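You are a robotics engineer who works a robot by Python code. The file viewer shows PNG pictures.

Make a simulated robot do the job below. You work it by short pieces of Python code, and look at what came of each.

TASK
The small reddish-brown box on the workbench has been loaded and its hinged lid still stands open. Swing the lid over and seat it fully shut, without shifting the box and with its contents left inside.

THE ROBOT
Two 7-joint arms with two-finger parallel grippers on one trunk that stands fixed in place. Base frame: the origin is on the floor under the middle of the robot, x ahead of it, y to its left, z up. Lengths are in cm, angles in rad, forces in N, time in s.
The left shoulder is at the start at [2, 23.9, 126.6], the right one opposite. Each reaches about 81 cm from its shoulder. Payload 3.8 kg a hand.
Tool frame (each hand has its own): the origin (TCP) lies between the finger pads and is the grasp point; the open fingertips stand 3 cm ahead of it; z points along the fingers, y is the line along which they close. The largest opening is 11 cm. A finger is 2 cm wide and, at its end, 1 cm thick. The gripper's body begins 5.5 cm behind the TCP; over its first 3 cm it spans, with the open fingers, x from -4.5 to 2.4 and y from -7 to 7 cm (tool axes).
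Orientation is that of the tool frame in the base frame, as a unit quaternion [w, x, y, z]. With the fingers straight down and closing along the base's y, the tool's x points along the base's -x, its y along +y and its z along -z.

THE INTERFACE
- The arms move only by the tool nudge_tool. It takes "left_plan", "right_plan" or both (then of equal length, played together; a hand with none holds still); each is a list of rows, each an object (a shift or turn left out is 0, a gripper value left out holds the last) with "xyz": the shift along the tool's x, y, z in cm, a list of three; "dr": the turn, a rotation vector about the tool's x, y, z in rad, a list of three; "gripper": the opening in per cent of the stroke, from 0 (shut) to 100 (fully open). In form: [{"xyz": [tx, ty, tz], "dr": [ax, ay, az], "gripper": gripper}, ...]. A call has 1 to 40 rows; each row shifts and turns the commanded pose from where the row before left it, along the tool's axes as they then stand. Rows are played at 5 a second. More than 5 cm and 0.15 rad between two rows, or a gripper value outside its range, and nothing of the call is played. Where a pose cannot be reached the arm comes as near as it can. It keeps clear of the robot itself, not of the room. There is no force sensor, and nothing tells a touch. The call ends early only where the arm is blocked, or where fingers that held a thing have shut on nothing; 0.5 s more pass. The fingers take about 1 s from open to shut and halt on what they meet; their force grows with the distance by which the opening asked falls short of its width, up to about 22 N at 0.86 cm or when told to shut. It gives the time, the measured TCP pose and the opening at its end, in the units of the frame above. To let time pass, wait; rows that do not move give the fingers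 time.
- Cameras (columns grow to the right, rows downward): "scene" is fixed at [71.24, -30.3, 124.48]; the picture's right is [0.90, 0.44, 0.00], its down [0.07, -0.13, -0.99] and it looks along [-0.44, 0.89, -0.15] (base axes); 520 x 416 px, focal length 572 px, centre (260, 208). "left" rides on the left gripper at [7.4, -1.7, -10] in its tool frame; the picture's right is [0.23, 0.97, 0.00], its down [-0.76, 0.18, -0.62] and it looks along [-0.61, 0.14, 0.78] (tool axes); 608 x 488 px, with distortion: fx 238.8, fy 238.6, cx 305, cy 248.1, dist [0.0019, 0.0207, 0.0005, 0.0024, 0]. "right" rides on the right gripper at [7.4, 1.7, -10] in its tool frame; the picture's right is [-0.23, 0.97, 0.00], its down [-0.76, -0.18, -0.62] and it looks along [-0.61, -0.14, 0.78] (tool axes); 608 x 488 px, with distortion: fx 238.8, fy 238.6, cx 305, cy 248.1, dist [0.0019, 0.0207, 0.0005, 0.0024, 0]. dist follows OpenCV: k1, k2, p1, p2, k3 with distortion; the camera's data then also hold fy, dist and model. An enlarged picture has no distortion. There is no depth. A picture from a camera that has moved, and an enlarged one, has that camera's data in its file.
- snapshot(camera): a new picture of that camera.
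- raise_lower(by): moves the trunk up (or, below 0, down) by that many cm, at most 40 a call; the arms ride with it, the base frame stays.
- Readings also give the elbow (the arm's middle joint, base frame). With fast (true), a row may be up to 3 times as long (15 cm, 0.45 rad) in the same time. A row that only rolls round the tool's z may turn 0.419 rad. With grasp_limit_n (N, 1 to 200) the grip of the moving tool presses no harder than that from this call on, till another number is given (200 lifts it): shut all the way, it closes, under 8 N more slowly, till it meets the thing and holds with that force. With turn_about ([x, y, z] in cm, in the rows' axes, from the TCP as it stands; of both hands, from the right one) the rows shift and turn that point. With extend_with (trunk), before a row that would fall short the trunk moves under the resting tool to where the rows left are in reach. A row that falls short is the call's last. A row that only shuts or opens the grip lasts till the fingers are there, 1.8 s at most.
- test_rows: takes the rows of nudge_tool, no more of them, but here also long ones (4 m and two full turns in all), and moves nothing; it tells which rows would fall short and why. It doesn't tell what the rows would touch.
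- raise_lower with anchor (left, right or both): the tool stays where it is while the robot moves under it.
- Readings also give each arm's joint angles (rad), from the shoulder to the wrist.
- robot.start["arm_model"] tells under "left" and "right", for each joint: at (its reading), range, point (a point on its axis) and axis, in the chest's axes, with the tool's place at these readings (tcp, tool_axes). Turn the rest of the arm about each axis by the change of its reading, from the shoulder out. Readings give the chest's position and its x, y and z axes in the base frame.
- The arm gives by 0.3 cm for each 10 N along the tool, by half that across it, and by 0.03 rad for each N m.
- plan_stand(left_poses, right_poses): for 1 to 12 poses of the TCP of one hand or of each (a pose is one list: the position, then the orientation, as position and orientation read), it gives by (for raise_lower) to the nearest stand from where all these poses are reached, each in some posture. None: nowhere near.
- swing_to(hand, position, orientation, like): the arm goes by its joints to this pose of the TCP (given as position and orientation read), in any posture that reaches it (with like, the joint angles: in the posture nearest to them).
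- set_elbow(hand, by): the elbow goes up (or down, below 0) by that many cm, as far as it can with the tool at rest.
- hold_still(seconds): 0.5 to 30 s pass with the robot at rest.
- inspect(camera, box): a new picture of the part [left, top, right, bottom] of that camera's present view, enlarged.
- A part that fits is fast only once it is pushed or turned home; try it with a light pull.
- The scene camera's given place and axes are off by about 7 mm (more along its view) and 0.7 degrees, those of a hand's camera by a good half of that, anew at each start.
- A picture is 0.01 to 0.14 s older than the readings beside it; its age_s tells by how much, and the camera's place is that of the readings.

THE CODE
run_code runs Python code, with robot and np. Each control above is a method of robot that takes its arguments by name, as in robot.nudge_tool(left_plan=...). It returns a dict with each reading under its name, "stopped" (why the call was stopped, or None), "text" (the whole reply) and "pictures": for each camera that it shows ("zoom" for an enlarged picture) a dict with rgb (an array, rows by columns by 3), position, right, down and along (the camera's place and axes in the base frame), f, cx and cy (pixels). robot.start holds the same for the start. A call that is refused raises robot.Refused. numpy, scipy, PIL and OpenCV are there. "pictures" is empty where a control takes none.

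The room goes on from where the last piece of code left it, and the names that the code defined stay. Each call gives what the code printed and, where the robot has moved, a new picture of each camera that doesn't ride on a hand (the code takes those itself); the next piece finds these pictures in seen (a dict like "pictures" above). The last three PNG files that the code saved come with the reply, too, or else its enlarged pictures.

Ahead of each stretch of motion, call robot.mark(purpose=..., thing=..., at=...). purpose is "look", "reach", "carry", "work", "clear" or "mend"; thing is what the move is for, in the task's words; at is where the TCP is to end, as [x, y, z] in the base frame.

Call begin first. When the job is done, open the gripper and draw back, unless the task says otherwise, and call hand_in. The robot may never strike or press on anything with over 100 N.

Request:
begin()

```text
The code runs in /workdir/runs/start0.
clock: 0.0
left_position: [39.87, 42.63, 121.27]
left_orientation: [0.0, -0.001, 1.0, 0.0]
left_gripper_width: 11.0
left_joint angles: [1.529, 1.232, -1.087, 1.744, 1.637, -2.011, 0.524]
left_elbow: [15.18, 53.41, 127.54]
right_position: [41.54, 7.64, 120.62]
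right_orientation: [0.001, -0.001, 1.0, 0.0]
right_gripper_width: 10.99
right_joint angles: [1.684, -0.035, -1.297, 1.346, -1.518, 1.859, -1.738]
right_elbow: [33.83, -19.73, 131.19]
trunk travel left (down, up): [-36.3, 20.7]
chest position: [0.05, -0.03, 126.62]
chest axes: [[1.0, 0.0004, 0.0], [-0.0004, 1.0, 0.0], [0.0, 0.0, 1.0]]
at 0 s; pictures: scene
```

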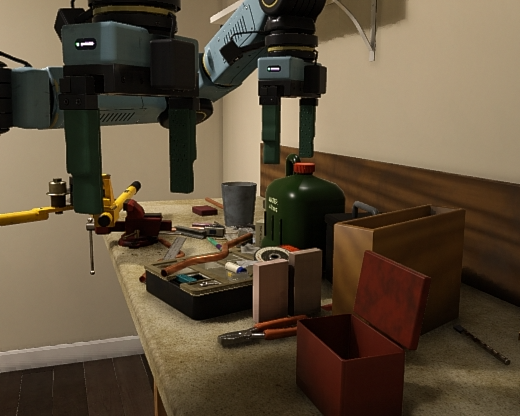

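```python
from PIL import Image
print(robot.start.keys())
print(robot.start['arm_model'])
z=robot.inspect(camera='scene', box=[270,230,470,416])
print({k:v for k,v in z['pictures']['zoom'].items() if k!='rgb'})
Image.fromarray(z['pictures']['zoom']['rgb']).save('z.png')
Z0=z['pictures']['zoom']
L0=robot.snapshot(camera='left')['pictures']['left']; R0=robot.snapshot(camera='right')['pictures']['right']
Image.fromarray(L0['rgb']).save('l.png');Image.fromarray(R0['rgb']).save('r.png')
print({k:v for k,v in R0.items() if k!='rgb'})
```

```text
dict_keys(['stopped', 'text', 'clock', 'left_position', 'left_orientation', 'left_gripper_width', 'left_joint angles', 'left_elbow', 'right_position', 'right_orientation', 'right_gripper_width', 'right_joint angles', 'right_elbow', 'trunk travel left (down, up)', 'chest position', 'chest axes', 'pictures', 'arm_model'])
{'left': {'at': [1.52891, 1.23168, -1.08751, 1.74306, 1.63747, -2.0101, 0.52395], 'range': [[-1.15192, 2.96706], [-0.40143, 2.56563], [-2.56563, 2.56563], [0.03491, 2.51327], [-2.86234, 2.86234], [-2.00713, 2.00713], [-3.00197, 3.00197]], 'point': [[2.0, 16.98, 0.0], [2.0, 23.88, 0.0], [5.21, 33.0, -0.13], [15.24, 53.41, 0.82], [24.11, 51.71, 5.05], [39.98, 42.57, 13.66], [39.98, 42.56, 8.16]], 'axis': [[0.0, -1.0, 0.0], [0.0418, 0.0, 0.9991], [-0.3323, -0.9431, 0.0139], [0.4008, -0.1545, -0.9031], [-0.7842, 0.4519, -0.4253], [-0.4995, -0.8663, 0.0005], [0.0002, 0.0004, 1.0]], 'slides': [False, False, False, False, False, False, False], 'tcp': [39.97, 42.56, -5.34], 'tool_axes': [[-1.0, -0.0009, 0.0002], [-0.0009, 1.0, -0.0004], [-0.0002, -0.0004, -1.0]]}, 'right': {'at': [1.68389, -0.03491, -1.29643, 1.34617, -1.51774, 1.85878, -1.73748], 'range': [[-1.15192, 2.96706], [-0.40143, 2.56563], [-2.56563, 2.56563], [0.03491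, 2.51327], [-2.86234, 2.86234], [-2.00713, 2.00713], [-3.00197, 3.00197]], 'point': [[2.0, -16.98, 0.0], [2.0, -23.88, 0.0], [11.6, -23.54, 1.09], [33.83, -19.91, 4.42], [38.24, -11.44, 7.27], [41.46, 7.7, 13.02], [41.46, 7.7, 7.52]], 'axis': [[0.0, -1.0, 0.0], [0.1128, 0.0, -0.9936], [0.993, 0.0349, 0.1127], [-0.0992, -0.2708, 0.9575], [0.1589, 0.9456, 0.2839], [-0.9862, 0.1657, 0.0001], [-0.0001, -0.0001, -1.0]], 'slides': [False, False, False, False, False, False, False], 'tcp': [41.46, 7.7, -5.98], 'tool_axes': [[-1.0, -0.0003, 0.0001], [-0.0003, 1.0, -0.0001], [-0.0001, -0.0001, -1.0]]}}
{'position': array([ 71.24, -30.3 , 124.48]), 'right': array([0.898 , 0.4401, 0.    ]), 'down': array([ 0.0652, -0.133 , -0.989 ]), 'along': array([-0.4352,  0.8881, -0.1481]), 'f': 1278.1, 'cx': 14.0, 'cy': -49.2, 'age_s': 0.059}
{'position': array([ 34.12,   9.52, 130.52]), 'right': array([2.256e-01, 9.742e-01, 5.000e-04]), 'down': array([ 0.7606, -0.1765,  0.6247]), 'along': array([ 0.6087, -0.1405, -0.7808]), 'f': 238.8, 'cx': 305.0, 'cy': 248.1, 'fy': 238.6, 'dist': array([0.0019, 0.0207, 0.0005, 0.0024, 0.    ]), 'model': 'radial', 'age_s': 0.044}
at 0 s; pictures: z.png, l.png, r.png
```

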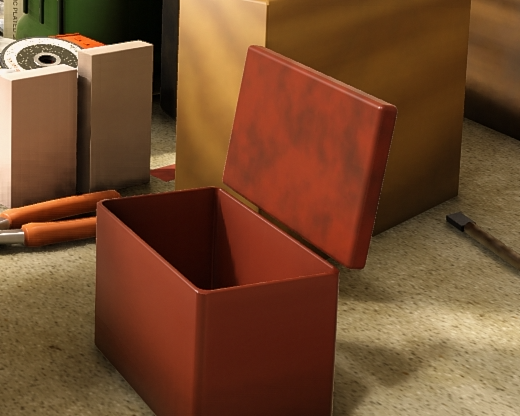

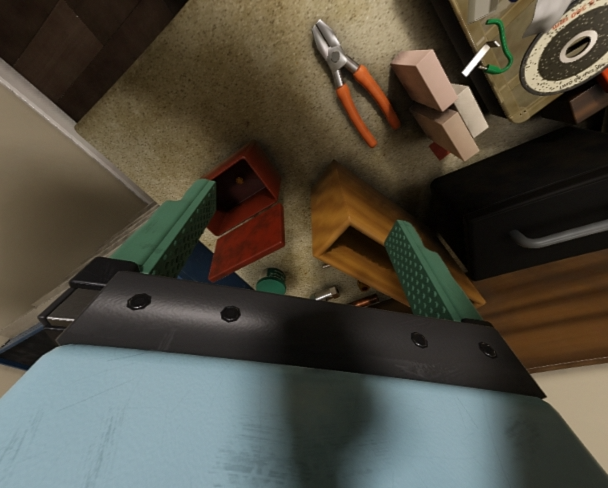

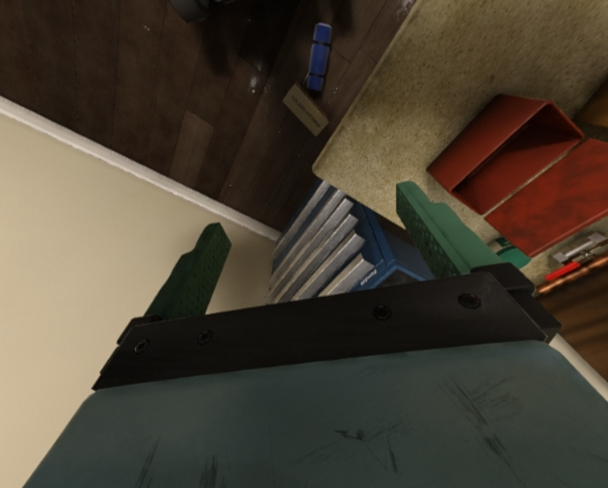

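```python
ZL=robot.inspect(camera='left', box=[170,130,330,290])['pictures']['zoom']
ZR=robot.inspect(camera='right', box=[408,80,608,280])['pictures']['zoom']
for n,p in (('zl',ZL),('zr',ZR)):
    print({k:v for k,v in p.items() if k!='rgb'},p['rgb'].shape)
def save(p,n,s=2,g=0.7):
    im=((p['rgb']/255.)**g*255).astype(np.uint8)
    im=Image.fromarray(im); im.resize((int(im.width*s),int(im.height*s)),Image.LANCZOS).save(n+'.png')
save(ZL,'zl');save(ZR,'zr');save(Z0,'z0')
```

```text
{'position': array([ 32.6 ,  40.96, 131.41]), 'right': array([-0.227 ,  0.9739, -0.0013]), 'down': array([0.7627, 0.1786, 0.6217]), 'along': array([ 0.6057,  0.1402, -0.7832]), 'f': 725.4, 'cx': 471.3, 'cy': 358.7, 'age_s': 0.045} (486, 608, 3)
{'position': array([ 34.12,   9.52, 130.52]), 'right': array([2.256e-01, 9.742e-01, 5.000e-04]), 'down': array([ 0.7606, -0.1765,  0.6247]), 'along': array([ 0.6087, -0.1405, -0.7808]), 'f': 586.1, 'cx': -139.5, 'cy': 408.2, 'age_s': 0.044} (486, 608, 3)
at 0 s; pictures: zl.png, zr.png, z0.png
```

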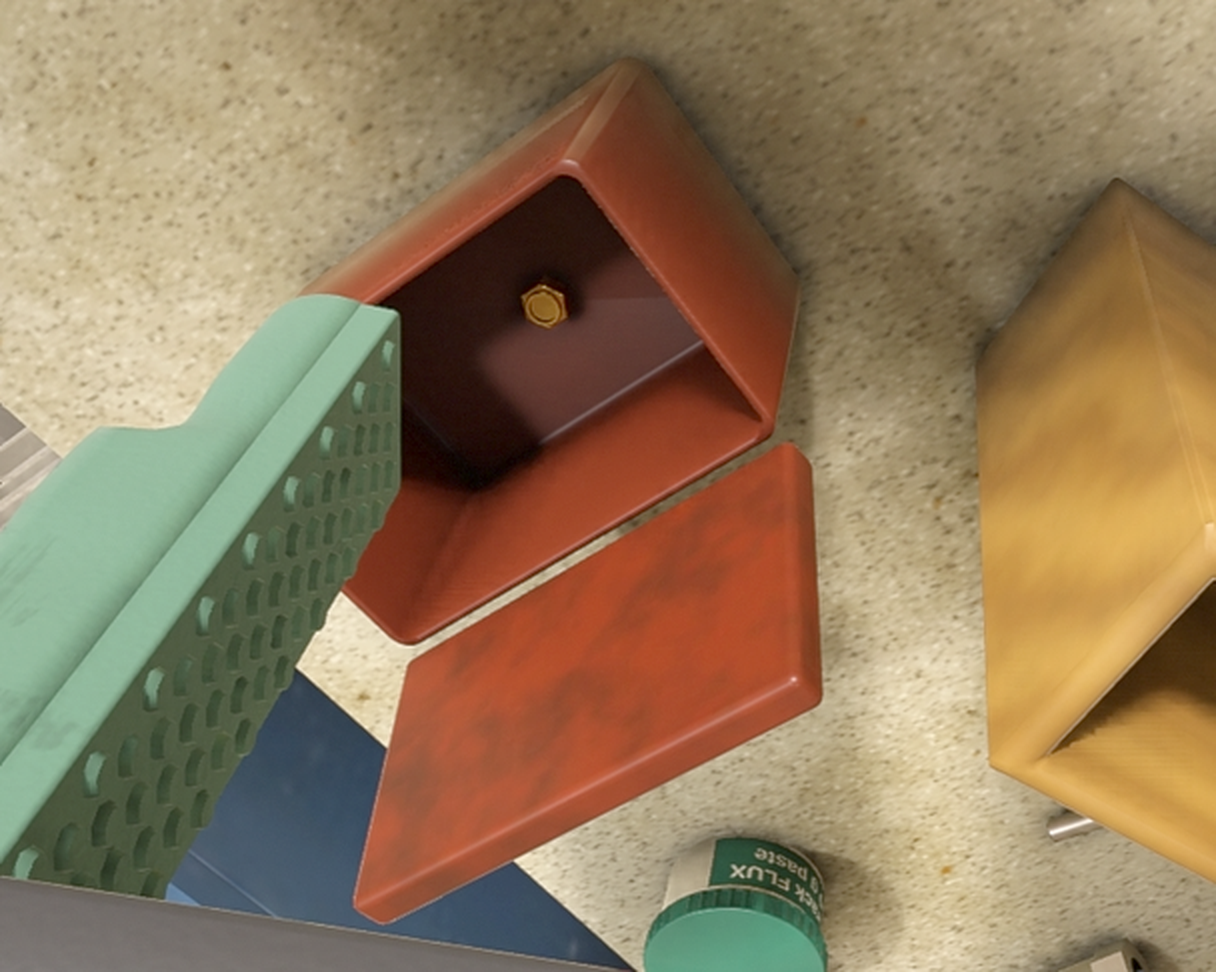

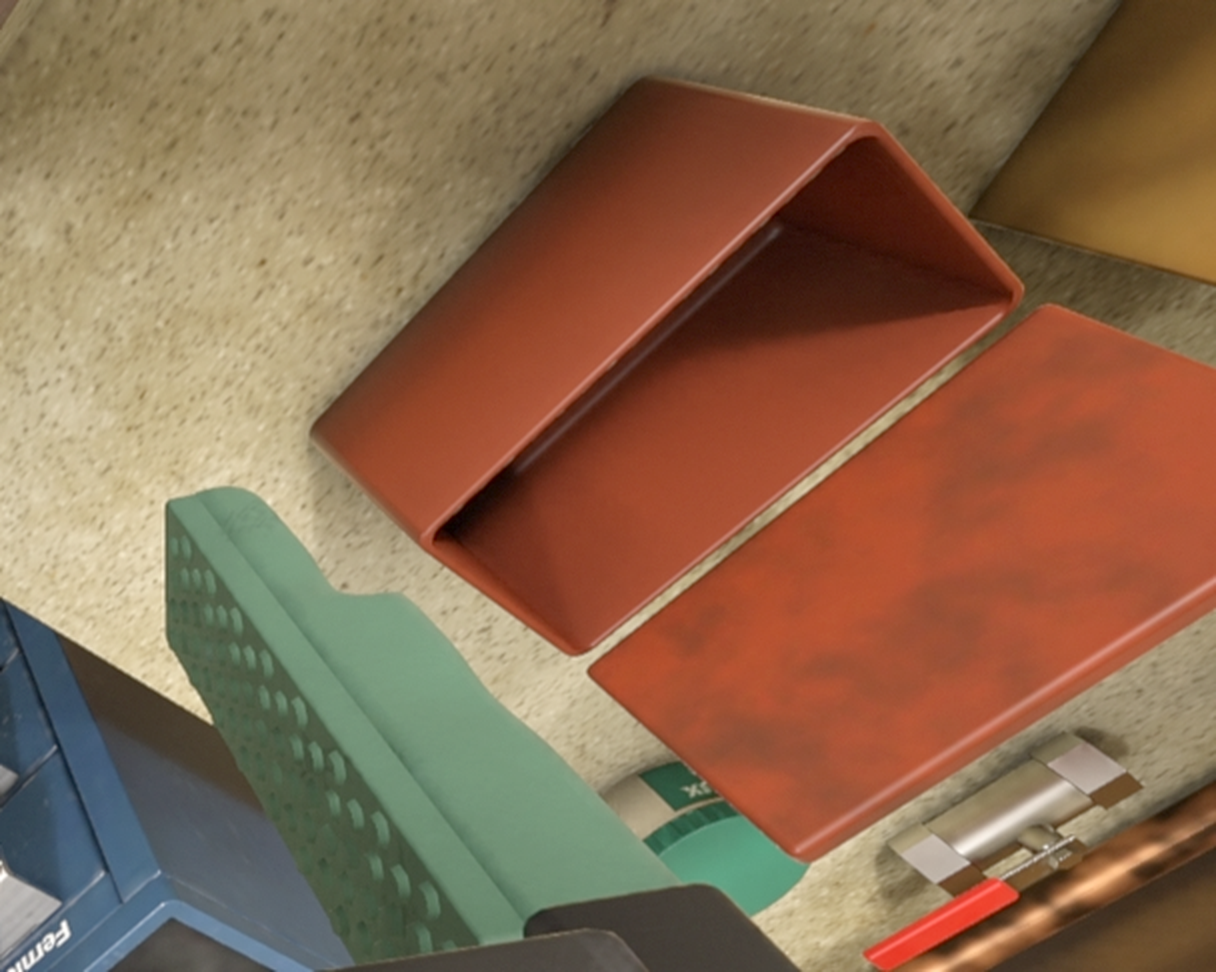

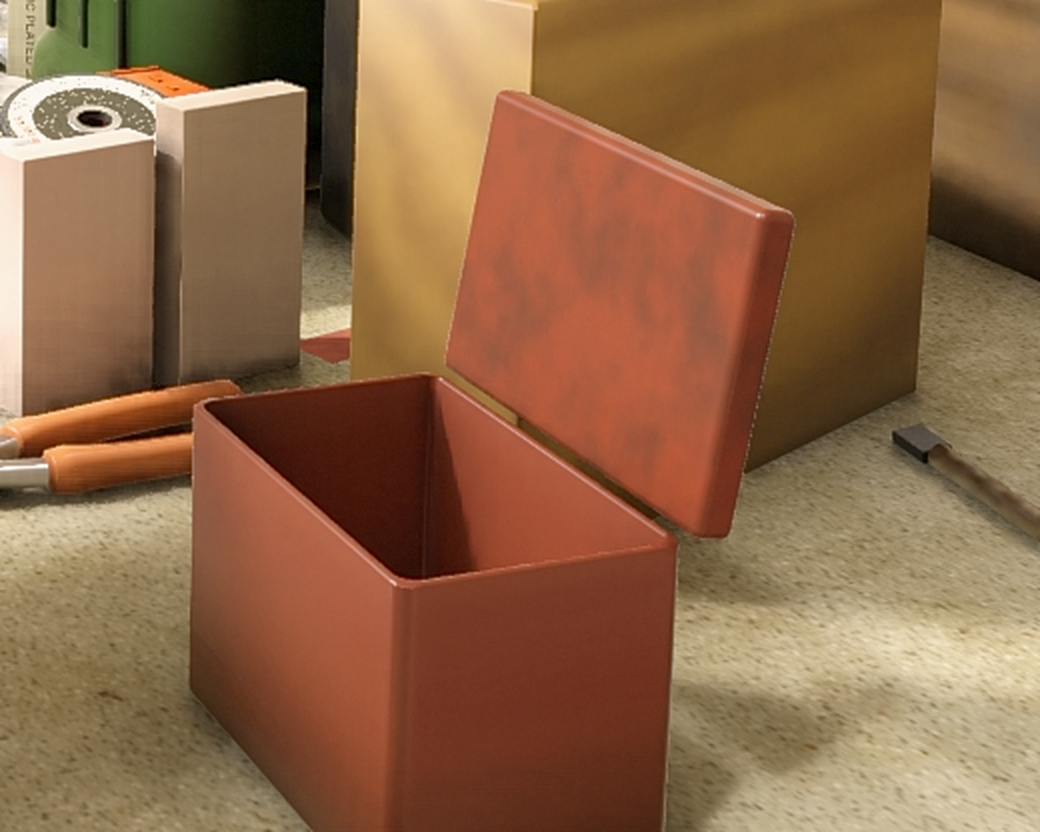

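```python
def ray(p,u,v,s=2):
    u=(u+.5)/s-.5;v=(v+.5)/s-.5
    d=p['along']+p['right']*(u-p['cx'])/p['f']+p['down']*(v-p['cy'])/p['f']
    return np.array(p['position']),d/np.linalg.norm(d)
def tri(rs):
    A=np.zeros((3,3));b=np.zeros(3)
    for o,d in rs:
        M=np.eye(3)-np.outer(d,d);A+=M;b+=M@o
    x=np.linalg.solve(A,b)
    return x,[round(float(np.linalg.norm(np.cross(x-o,d))),2) for o,d in rs]
obs={'A':[(197,402),(570,160),(868,118)],'B':[(438,372),(778,432),(1026,293)],'C':[(680,540),(408,648),(578,658)],'D':[(398,590),None,(422,542)],
'LTf':[(497,92),(797,682),None],'LTn':[(762,216),(354,905),(800,852)],'LBf':[(445,365),(785,442),(1045,303)],'LBn':[(698,535),(410,660),(586,670)],
'A0':[(190,690),(628,56),(643,76)],'LTn_out':[(795,213),(383,924),None],'LTf_out':[(523,91),(822,705),None]}
P={}
for k,o in obs.items():
    x,e=tri([ray(p,*uv) for p,uv in zip((Z0,ZL,ZR),o) if uv]);P[k]=x;print(k,x.round(2),e)
    if o[1] and o[2]: 
        x,e=tri([ray(ZL,*o[1]),ray(ZR,*o[2])]);print('    hands',x.round(2),e)
```

```text
A [44.45 35.1  99.04] [0.36, 0.21, 0.41]
    hands [44.62 35.16 98.3 ] [0.01, 0.01]
B [49.86 40.6  99.01] [0.43, 0.15, 0.49]
    hands [50.1  40.74 98.23] [0.12, 0.12]
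C [58.91 31.71 98.82] [0.34, 0.14, 0.32]
    hands [59.13 31.7  98.31] [0.04, 0.04]
D [53.47 26.05 98.92] [0.08, 0.08]
LTf [ 51.    42.15 107.61] [0.19, 0.19]
LTn [ 60.3   32.92 107.09] [0.36, 0.09, 0.27]
    hands [ 60.28  32.87 106.88] [0.08, 0.08]
LBf [50.02 40.84 99.23] [0.37, 0.15, 0.39]
    hands [50.23 40.96 98.58] [0.05, 0.05]
LBn [59.27 31.86 98.98] [0.35, 0.17, 0.25]
    hands [59.38 31.82 98.6 ] [0.01, 0.01]
A0 [44.48 34.94 90.48] [0.2, 0.17, 0.28]
    hands [44.62 35.01 89.85] [0.06, 0.06]
LTn_out [ 60.98  33.64 107.18] [0.28, 0.28]
LTf_out [ 51.58  42.78 107.54] [0.23, 0.23]
at 0 s; pictures: none, as the robot has not moved
```

```python
Z1=robot.inspect(camera='scene', box=[300,180,520,356])['pictures']['zoom']
ZL1=robot.inspect(camera='left', box=[240,140,500,348])['pictures']['zoom']
Z2=robot.inspect(camera='scene', box=[40,20,340,260])['pictures']['zoom']
save(Z1,'z1');save(ZL1,'zl1');save(Z2,'z2',g=0.55)
```

```text
at 0 s; pictures: z1.png, zl1.png, z2.png
```

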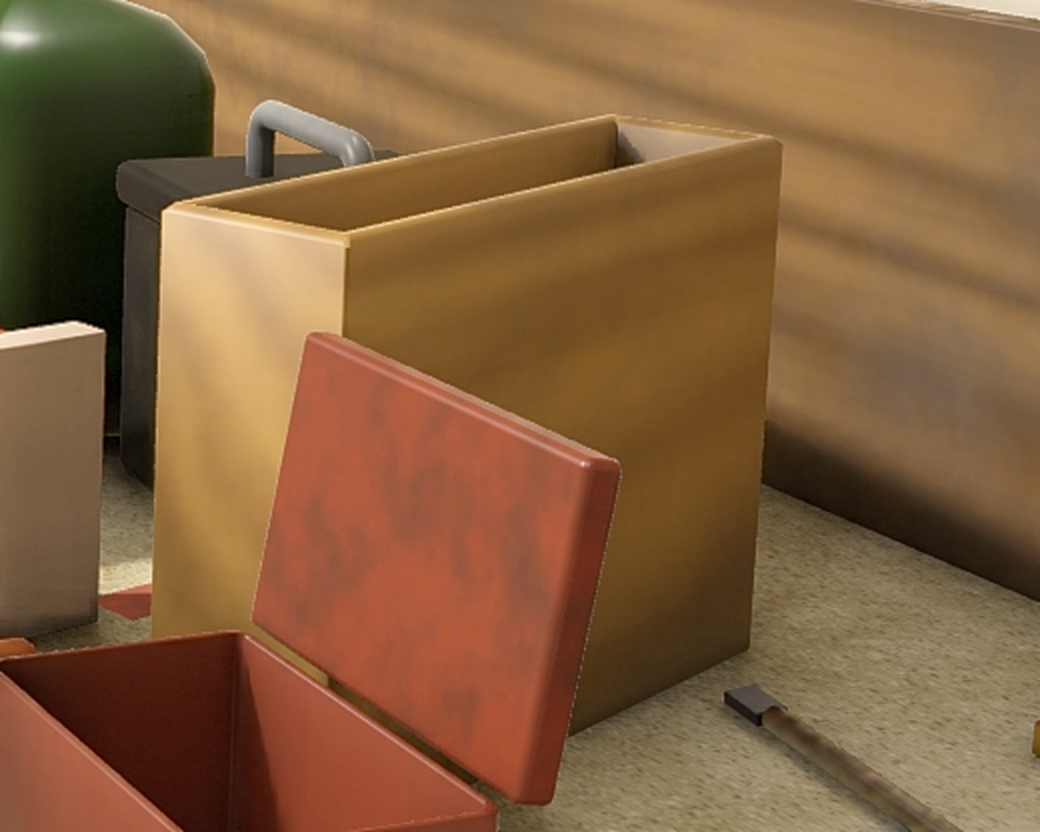

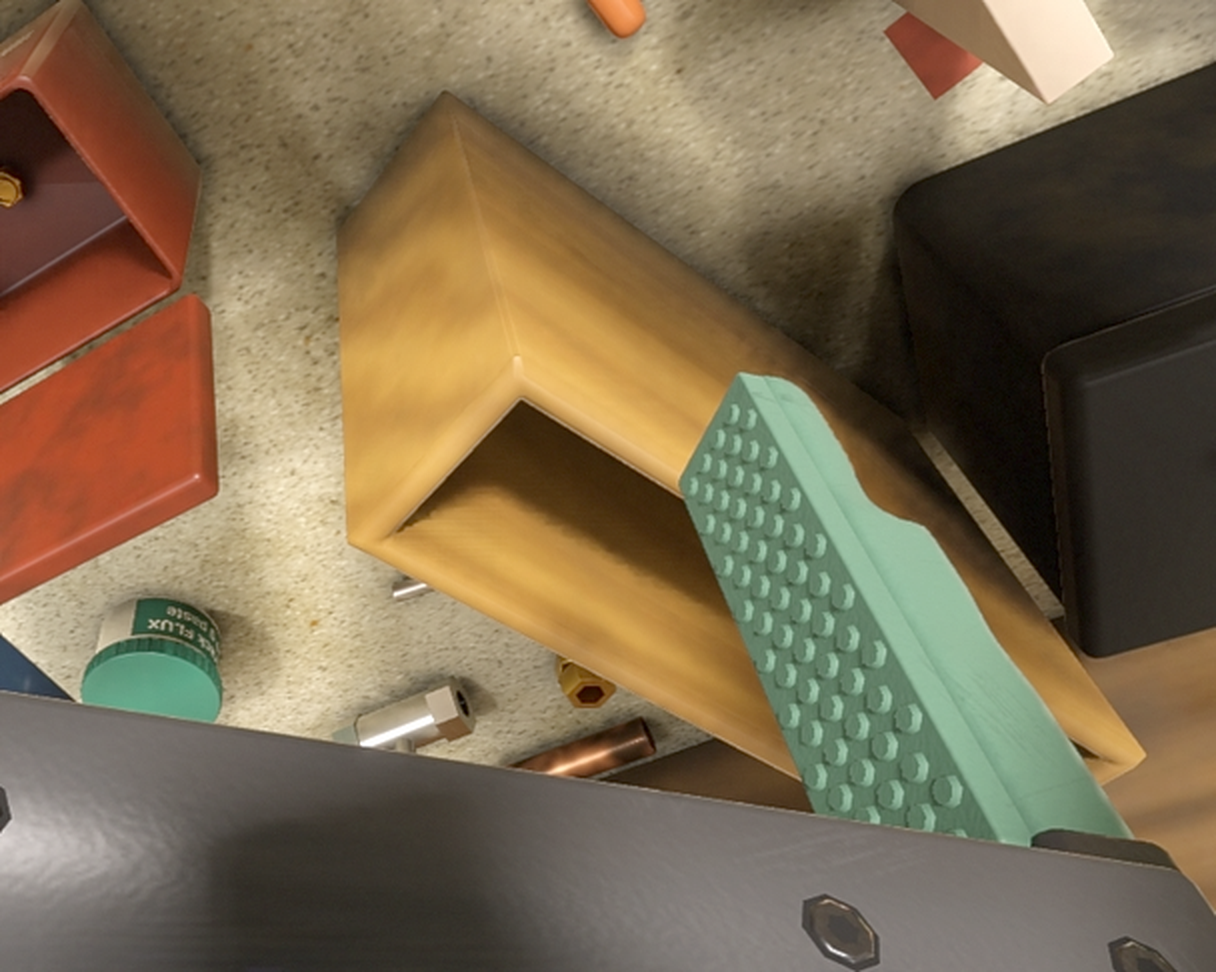

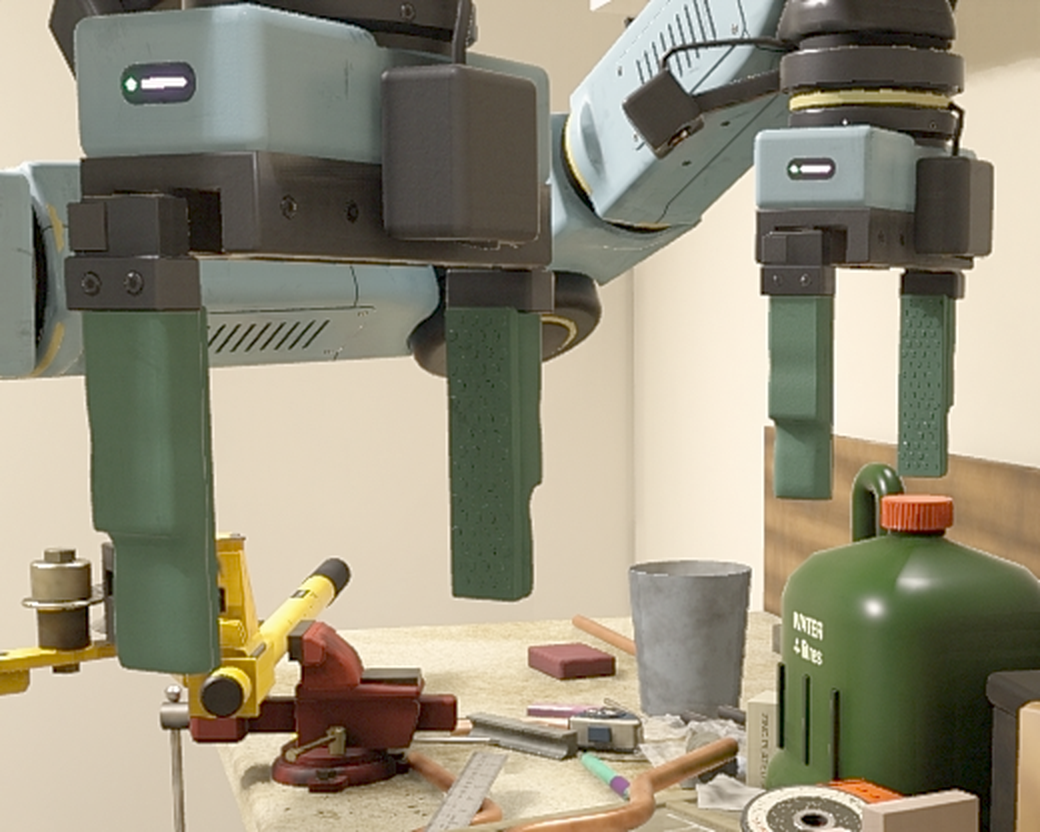

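```python
from scipy.spatial.transform import Rotation as Ro
from scipy.optimize import least_squares
for k,a,b in (('H1',(165,208),(517,358)),('H2',(347,238),(348,544)),('H3',(614,114),(1145,758))):
    x,e=tri([ray(Z1,*a),ray(ZL1,*b)]);print(k,x.round(1),e)
def proj(p,X,c=np.zeros(6),s=2):
    M=np.array([p['right'],p['down'],p['along']])
    q=Ro.from_rotvec(c[3:]).apply(M@(np.array(X)-p['position'])+c[:3])
    u=p['cx']+p['f']*q[0]/q[2];v=p['cy']+p['f']*q[1]/q[2]
    return np.array([(u+.5)*s-.5,(v+.5)*s-.5])
def model(m):
    cx,cy,zr,yaw,W,D,H,th,Ll,Wl,T,on,oz=m
    n=np.array([np.cos(yaw),np.sin(yaw),0]);h=np.array([np.sin(yaw),-np.cos(yaw),0]);up=np.array([0,0,1.])
    O=np.array([cx,cy,zr]) # middle of back rim edge
    l=-n*np.cos(th)+up*np.sin(th);o=n*np.sin(th)+up*np.cos(th)
    LB=O+n*on+up*oz
    return {'A':O-h*W/2-n*D,'B':O-h*W/2,'C':O+h*W/2,'D':O+h*W/2-n*D,'A0':O-h*W/2-n*D-up*H,'D0':O+h*W/2-n*D-up*H,'B0':O-h*W/2-up*H,
     'LBf':LB-h*Wl/2,'LBn':LB+h*Wl/2,'LTf':LB-h*Wl/2+l*Ll,'LTn':LB+h*Wl/2+l*Ll,'LTf_out':LB-h*Wl/2+l*Ll+o*T,'LTn_out':LB+h*Wl/2+l*Ll+o*T}
obs['D0']=[None,None,(308,433)];obs['B0']=[None,(800,275),None]
lp=np.array(robot.start['left_position']);rp=np.array(robot.start['right_position'])
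tips=[(rp+[-1,5.5,-3],(453,597)),(rp+[1,5.5,-3],(517,601)),(lp+[-1,5.5,-3],(899,474)),(lp+[1,5.5,-3],(941,477))]
for X,uv in tips: print(proj(Z2,X).round(0),uv)
def res(x):
    M=model(x[:13]);cs=x[13:].reshape(3,6);r=[]
    for k,o in obs.items():
        for p,uv,c in zip((Z0,ZL,ZR),o,cs):
            if uv: r+=list((proj(p,M[k],c)-uv)/3)
    for X,uv in tips: r+=list((proj(Z2,X,cs[0])-uv)/5)
    r+=list(cs[0]/[.5,.5,.8,.01,.01,.01])+list(cs[1]/[.3,.3,.4,.006,.006,.006])+list(cs[2]/[.3,.3,.4,.006,.006,.006])
    return np.array(r)
s=least_squares(res,np.r_[54.6,36.2,98.5,.785,12.7,7.8,8.5,1.75,8.3,13,1.1,.2,.3,np.zeros(18)])
print(s.x[:13].round(3),s.x[13:].reshape(3,6).round(3),np.abs(s.fun).max())
print(np.sqrt(np.diag(np.linalg.inv(s.jac.T@s.jac)))[:13].round(2))
m0=s.x[:13];cs0=s.x[13:].reshape(3,6)
```

```text
H1 [ 44.5  48.6 109.6] [0.28, 0.28]
H2 [ 50.9  46.2 109.5] [0.32, 0.32]
H3 [ 53.9  72.3 109.8] [0.63, 0.63]
[447. 615.] (453, 597)
[510. 619.] (517, 601)
[891. 503.] (899, 474)
[934. 504.] (941, 477)
[54.35  36.134 98.467  0.79  12.795  7.72   8.832  1.741  8.389 13.053
  0.925  0.396  0.184] [[ 0.205  0.547 -0.561  0.02  -0.     0.004]
 [ 0.067  0.452  0.189  0.009 -0.003 -0.001]
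 [ 0.273 -0.101  0.474 -0.005  0.002 -0.002]] 3.8532584742266067
[0.17 0.26 0.2  0.   0.11 0.08 0.11 0.01 0.09 0.11 0.06 0.06 0.06]
at 0 s; pictures: none, as the robot has not moved
```

```python
def q2R(q): return Ro.from_quat([q[1],q[2],q[3],q[0]])
def rows_from(p0,R0_,poses):
    rows=[];p=np.array(p0,float);R=R0_
    for pp,RR,g in poses:
        r={'xyz':[float(v) for v in R.inv().apply(pp-p)],'dr':[float(v) for v in (R.inv()*RR).as_rotvec()]}
        if g is not None: r['gripper']=float(g)
        rows.append(r);p=np.array(pp);R=RR
    return rows
yaw=m0[3];n=np.array([np.cos(yaw),np.sin(yaw),0]);h=np.array([np.sin(yaw),-np.cos(yaw),0]);up=np.array([0,0,1.])
O=np.array([54.45,36.15,98.45])
Rd=Ro.from_matrix(np.array([-n,-h,-up]).T)
Rs=q2R(robot.start['left_orientation'])
Pb=O+n*5.2+up*(6.7+3)
def bez(c,t):
    c=[np.array(x,float) for x in c]
    while len(c)>1: c=[a*(1-t)+b*t for a,b in zip(c[:-1],c[1:])]
    return c[0]
N=16;app=[]
for i in range(1,N+1):
    t=i/N;t=t*t*(3-2*t)*.6+.4*t
    p=bez([lp,lp+[10,-2.5,-2],Pb+up*12+n*.5,Pb],t)
    k=min(1,t/.8)
    app.append((p,Rs*Ro.from_rotvec((Rs.inv()*Rd).as_rotvec()*k),max(0,100*(1-t/.65))))
    print(p.round(1),'n',round((p-O)@n,1),'tipz',round(p[2]-3,1))
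def arcp(th,r=6.7,t=1.1,Hn=.2,Hz=.1):
    l=-n*np.cos(th)+up*np.sin(th);o=n*np.sin(th)+up*np.cos(th)
    return O+n*Hn+up*Hz+l*r+o*t+n*1+up*3
arc=[(arcp(np.radians(a)),Rd,None) for a in range(100,-1,-10)]
print(robot.test_rows(left_plan=rows_from(lp,Rs,app+arc))['text'])
```

```text
[ 40.8  42.4 121.1] n -5.2 tipz 118.1
[ 42.1  42.1 120.9] n -4.5 tipz 117.9
[ 43.7  41.8 120.6] n -3.6 tipz 117.6
[ 45.5  41.4 120.3] n -2.6 tipz 117.3
[ 47.4  41.1 120. ] n -1.5 tipz 117.0
[ 49.3  40.9 119.6] n -0.3 tipz 116.6
[ 51.1  40.6 119.1] n 0.8 tipz 116.1
[ 52.9  40.4 118.5] n 1.9 tipz 115.5
[ 54.4  40.3 117.6] n 2.9 tipz 114.6
[ 55.7  40.2 116.5] n 3.7 tipz 113.5
[ 56.7  40.1 115.3] n 4.4 tipz 112.3
[ 57.4  40.  113.8] n 4.8 tipz 110.8
[ 57.8  40.  112.2] n 5.1 tipz 109.2
[ 58.   39.9 110.7] n 5.2 tipz 107.7
[ 58.1  39.9 109.3] n 5.2 tipz 106.3
[ 58.1  39.8 108.2] n 5.2 tipz 105.2
every row is in reach
at 0 s; pictures: scene
```

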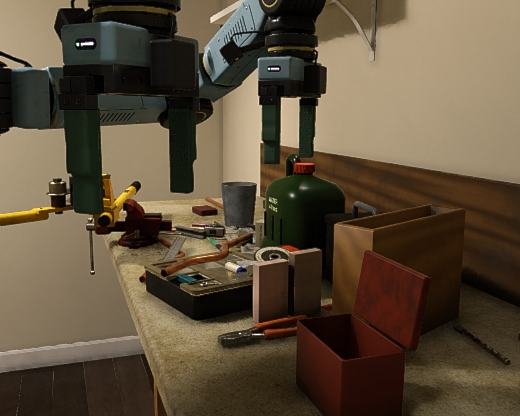

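```python
robot.mark(purpose='reach',thing='hinged lid of the small reddish-brown box',at=[float(v) for v in Pb])
r=robot.nudge_tool(left_plan=rows_from(lp,Rs,app));print(r['text'])
L1=robot.snapshot(camera='left')['pictures']['left'];save(L1,'l')
Z3=robot.inspect(camera='scene', box=[270,230,470,416])['pictures']['zoom'];save(Z3,'z')
```

```text
clock: 3.7
left_position: [58.17, 39.63, 108.13]
left_orientation: [0.001, -0.386, 0.922, 0.0]
left_gripper_width: 0.0
left_joint angles: [1.499, 0.7, -1.388, 0.901, 1.442, -1.642, 0.983]
left_elbow: [28.46, 42.62, 125.43]
right_position: [41.55, 7.63, 120.62]
right_orientation: [0.001, -0.001, 1.0, 0.0]
right_gripper_width: 10.99
right_joint angles: [1.682, -0.035, -1.297, 1.346, -1.518, 1.859, -1.738]
right_elbow: [33.86, -19.9, 131.24]
left joints allow a turn about the tool's z of: [3.84, -1.92]
trunk travel left (down, up): [-36.3, 20.7]
chest position: [0.05, -0.03, 126.67]
chest axes: [[1.0, 0.0, 0.0], [0.0, 1.0, 0.0], [0.0, 0.0, 1.0]]
at 4 s; pictures: scene, l.png, z.png
```

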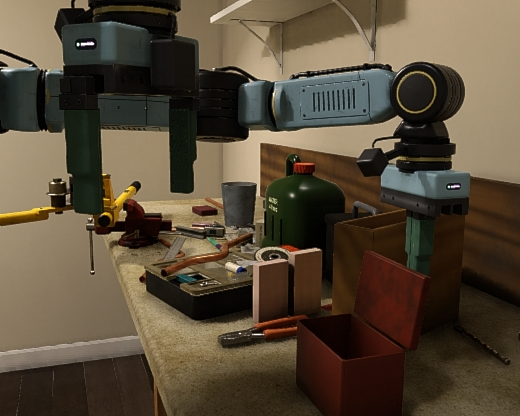

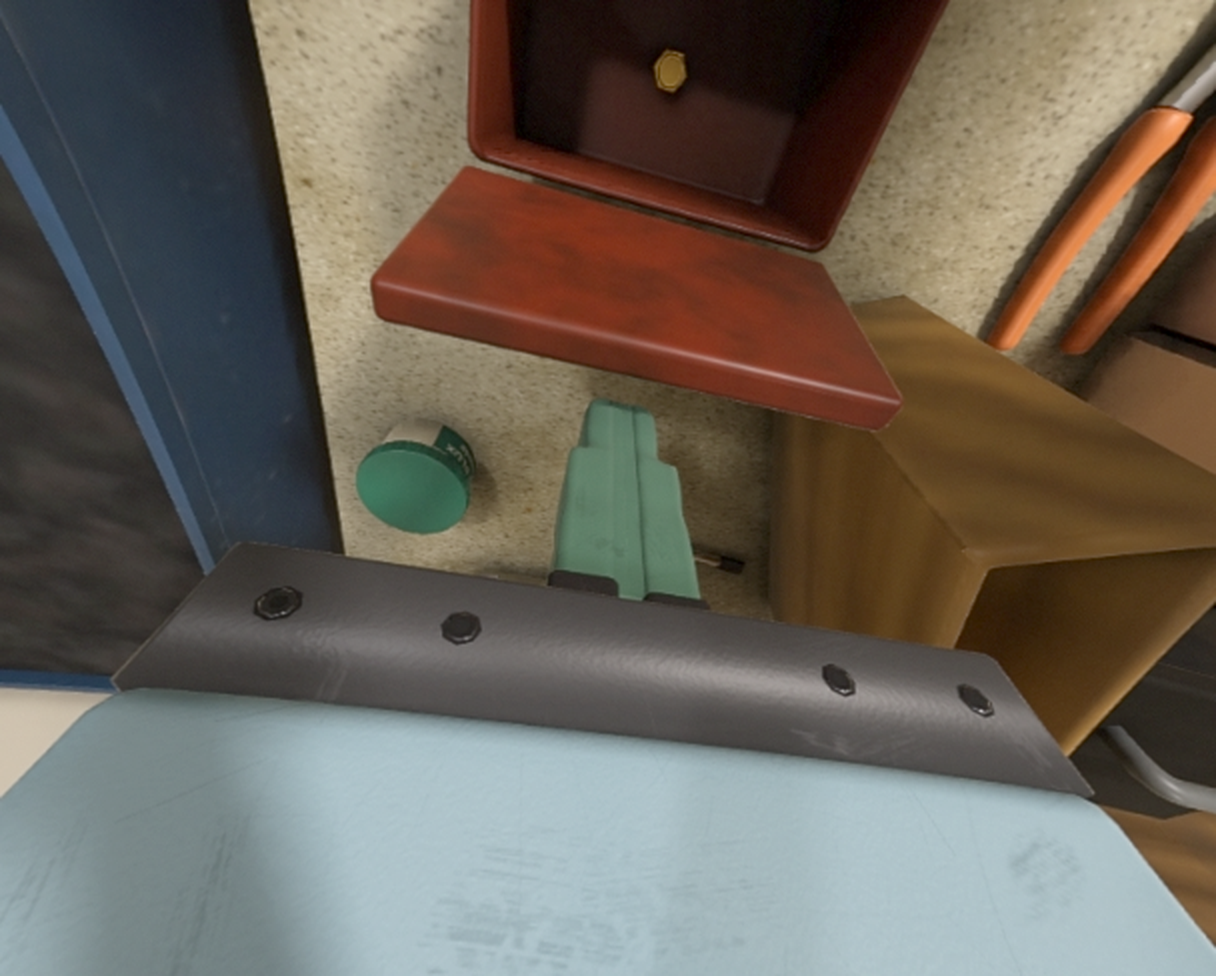

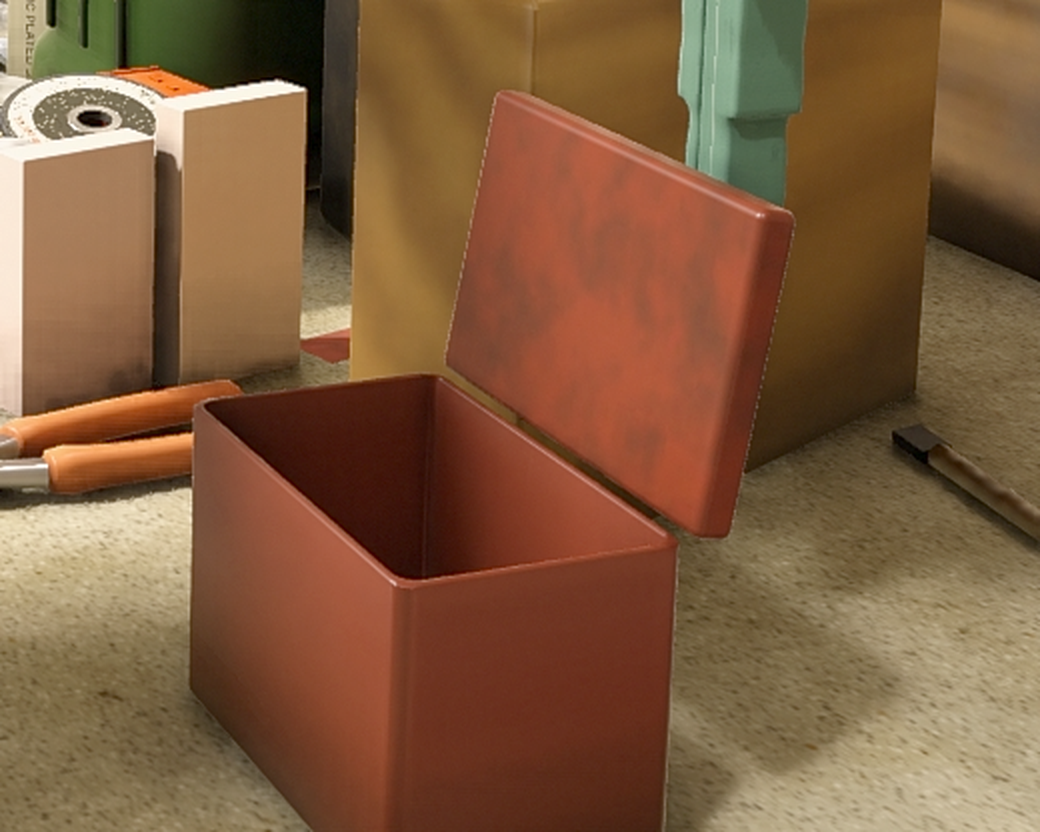

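```python
import cv2
def und(p,uv,s=2):
    u=(uv[0]+.5)/s-.5;v=(uv[1]+.5)/s-.5
    K=np.array([[p['f'],0,p['cx']],[0,p['fy'],p['cy']],[0,0,1]])
    x=cv2.undistortPoints(np.array([[[u,v]]],float),K,np.array(p['dist']))[0,0]
    return np.array([(p['cx']+p['f']*x[0]+.5)*s-.5,(p['cy']+p['f']*x[1]+.5)*s-.5])
o1={'C':(470,156),'B':(826,251),'LBn':(466,166),'LBf':(823,263),'LTn':(372,278),'LTf':(902,402),'LTn_out':(377,318),'LTf_out':(882,431)}
p1=np.array(r['left_position']);R1=q2R(r['left_orientation'])
print('tip',proj(L1,p1+R1.apply([1,0,3])),und(L1,(632,404)), proj(L1,p1+R1.apply([1,0,3]),cs0[1]))
M=model(m0)
for k,uv in o1.items(): print(k,proj(L1,M[k],cs0[1]).round(0),und(L1,uv).round(0))
def res2(x):
    M=model(x[:13]);cs=x[13:].reshape(3,6);rr=list(res(x))
    for k,uv in o1.items(): rr+=list((proj(L1,M[k],cs[1])-und(L1,uv))/3)
    rr+=list((proj(L1,p1+R1.apply([1,0,3]),cs[1])-und(L1,(632,404)))/3)
    rr+=list((proj(ZL,lp+Rs.apply([1,-5.5,3]),cs[1])-(400,308))/8)
    rr+=list((proj(ZL1,lp+Rs.apply([1,5.5,3]),cs[1])-(740,372))/6)
    rr+=list((proj(ZR,rp+Rs.apply([1,5.5,3]),cs[2])-(166,500))/8)
    return np.array(rr)
s=least_squares(res2,s.x,loss='soft_l1')
print(s.x[:13].round(3),s.x[13:].reshape(3,6).round(3),np.abs(s.fun).max())
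m1=s.x[:13];cs1=s.x[13:].reshape(3,6)
```

```text
tip [619.65695167 395.83466389] [631.95165545 403.92482582] [620.48067731 407.98028873]
C [468. 164.] [470. 158.]
B [818. 260.] [824. 252.]
LBn [463. 178.] [466. 167.]
LBf [817. 273.] [821. 264.]
LTn [370. 295.] [372. 278.]
LTf [898. 416.] [900. 402.]
LTn_out [376. 333.] [377. 318.]
LTf_out [875. 442.] [880. 431.]
[54.347 35.968 98.428  0.789 12.724  7.738  8.747  1.747  8.351 12.972
  0.928  0.362  0.161] [[ 0.319  0.551 -0.61   0.021 -0.002  0.   ]
 [ 0.186  0.246 -0.007 -0.    -0.     0.001]
 [ 0.244  0.043  0.341 -0.003  0.004 -0.003]] 5.551706631722785
at 4 s; pictures: none, as the robot has not moved
```

```python
O=m1[:3].copy()
AP=lambda a: arcp(np.radians(a),r=6.7,t=1.05,Hn=.3,Hz=.12)
poses=[(O+n*4.3+up*9.7,Rd,None),(O+n*3.6+up*9.7,Rd,None)]+[(AP(a),Rd,None) for a in (96,92,88,83,78,72,66,60)]
robot.mark(purpose='work',thing='hinged lid of the small reddish-brown box',at=[float(v) for v in AP(60)])
r=robot.nudge_tool(left_plan=rows_from(p1,R1,poses));print(r['text'],AP(60))
L2=robot.snapshot(camera='left')['pictures']['left'];save(L2,'l')
Z4=robot.inspect(camera='scene', box=[270,230,470,416])['pictures']['zoom'];save(Z4,'z')
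```

```text
clock: 6.2
left_position: [53.69, 35.32, 107.89]
left_orientation: [-0.002, -0.382, 0.924, 0.0]
left_gripper_width: 0.0
left_joint angles: [1.449, 0.833, -1.358, 1.304, 1.463, -1.67, 1.239]
left_elbow: [25.52, 45.89, 124.62]
right_position: [41.55, 7.64, 120.61]
right_orientation: [0.001, -0.001, 1.0, 0.0]
right_gripper_width: 10.99
right_joint angles: [1.682, -0.035, -1.297, 1.346, -1.518, 1.857, -1.738]
right_elbow: [33.86, -19.9, 131.24]
left joints allow a turn about the tool's z of: [4.189, -1.745]
trunk travel left (down, up): [-36.3, 20.7]
chest position: [0.06, -0.03, 126.67]
chest axes: [[1.0, 0.0, -0.0001], [0.0, 1.0, 0.0], [0.0001, 0.0, 1.0]] [ 53.54386155  35.15775702 107.87513984]
at 6 s; pictures: scene, l.png, z.png
```

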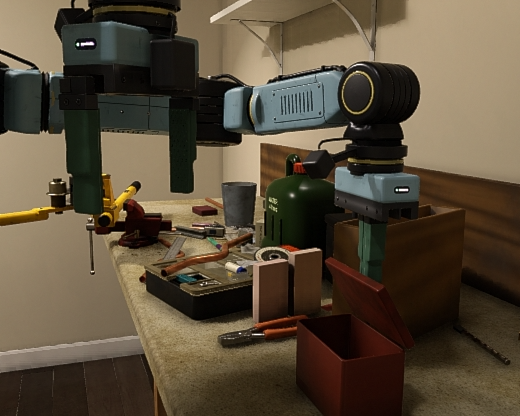

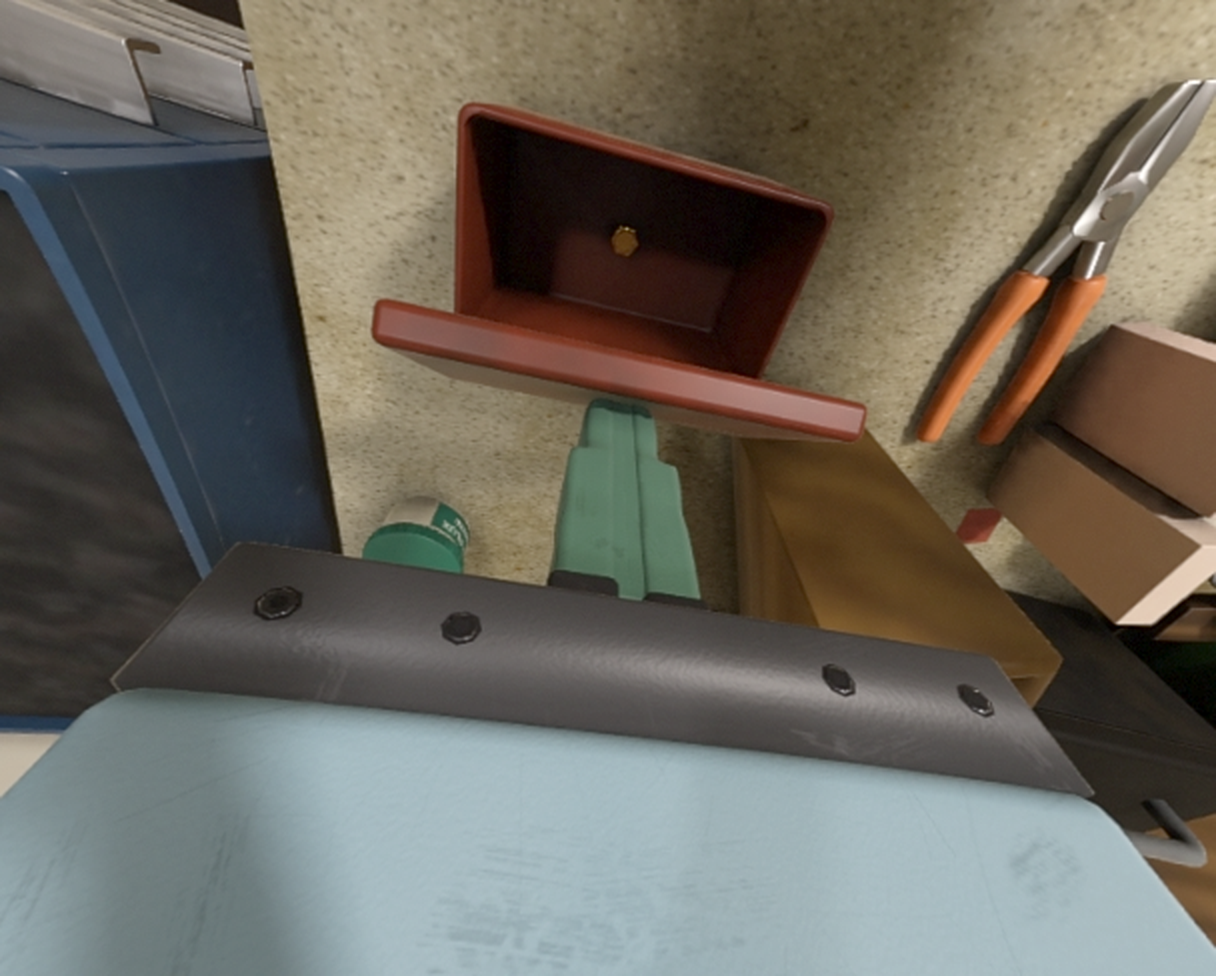

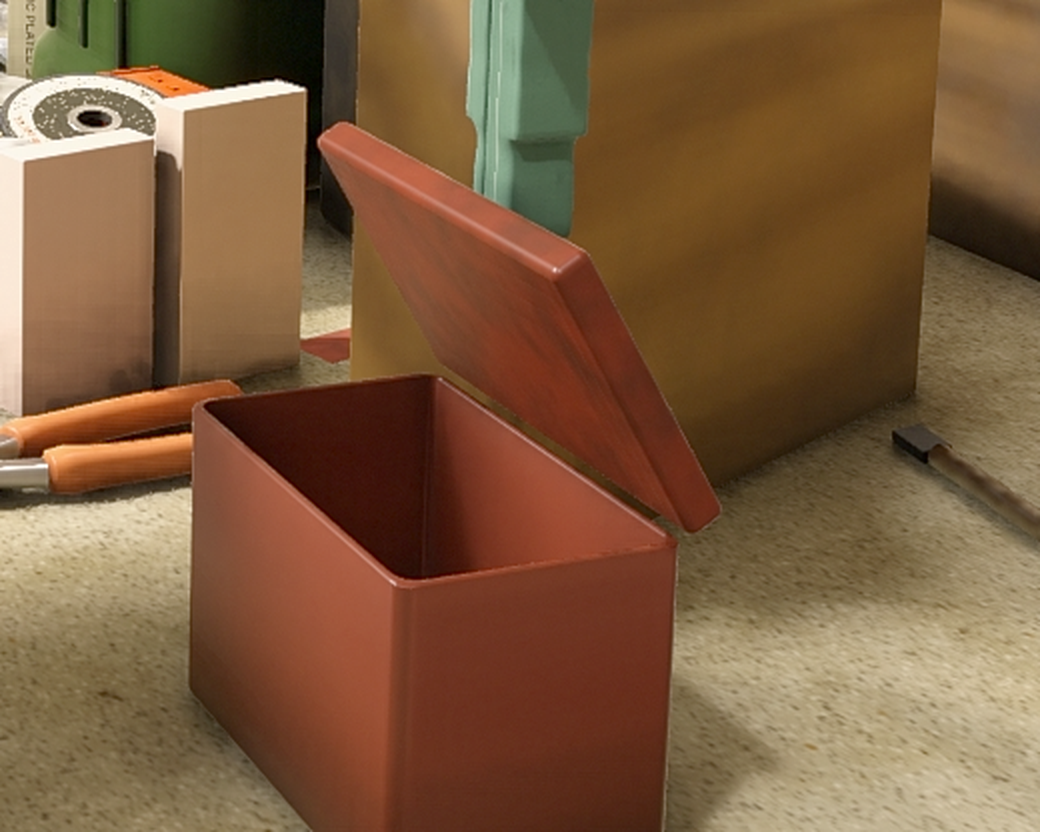

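```python
poses=[(AP(a),Rd,None) for a in (55,48,41,34,27,20,14,9,5,2,0)]
robot.mark(purpose='work',thing='hinged lid of the small reddish-brown box',at=[float(v) for v in AP(0)])
r=robot.nudge_tool(left_plan=rows_from(AP(60),Rd,poses));print(r['text'],AP(0))
L3=robot.snapshot(camera='left')['pictures']['left'];save(L3,'l')
Z5=robot.inspect(camera='scene', box=[270,230,470,416])['pictures']['zoom'];save(Z5,'z')
Z6=robot.inspect(camera='scene', box=[325,310,415,382])['pictures']['zoom'];save(Z6,'z6')
```

```text
clock: 8.8
left_position: [50.44, 32.38, 102.85]
left_orientation: [0.001, -0.383, 0.924, -0.001]
left_gripper_width: 0.0
left_joint angles: [1.367, 0.883, -1.408, 1.501, 1.44, -1.564, 1.391]
left_elbow: [24.28, 46.88, 122.61]
right_position: [41.51, 7.63, 120.63]
right_orientation: [0.001, -0.001, 1.0, 0.0]
right_gripper_width: 10.99
right_joint angles: [1.684, -0.035, -1.297, 1.346, -1.518, 1.859, -1.738]
right_elbow: [33.86, -19.9, 131.24]
left joints allow a turn about the tool's z of: [4.363, -1.571]
trunk travel left (down, up): [-36.3, 20.7]
chest position: [0.02, -0.05, 126.63]
chest axes: [[1.0, 0.0, 0.0003], [0.0, 1.0, 0.0001], [-0.0003, -0.0001, 1.0]] [ 50.54531124  32.13276781 102.59776963]
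at 9 s; pictures: scene, l.png, z.png, z6.png
```

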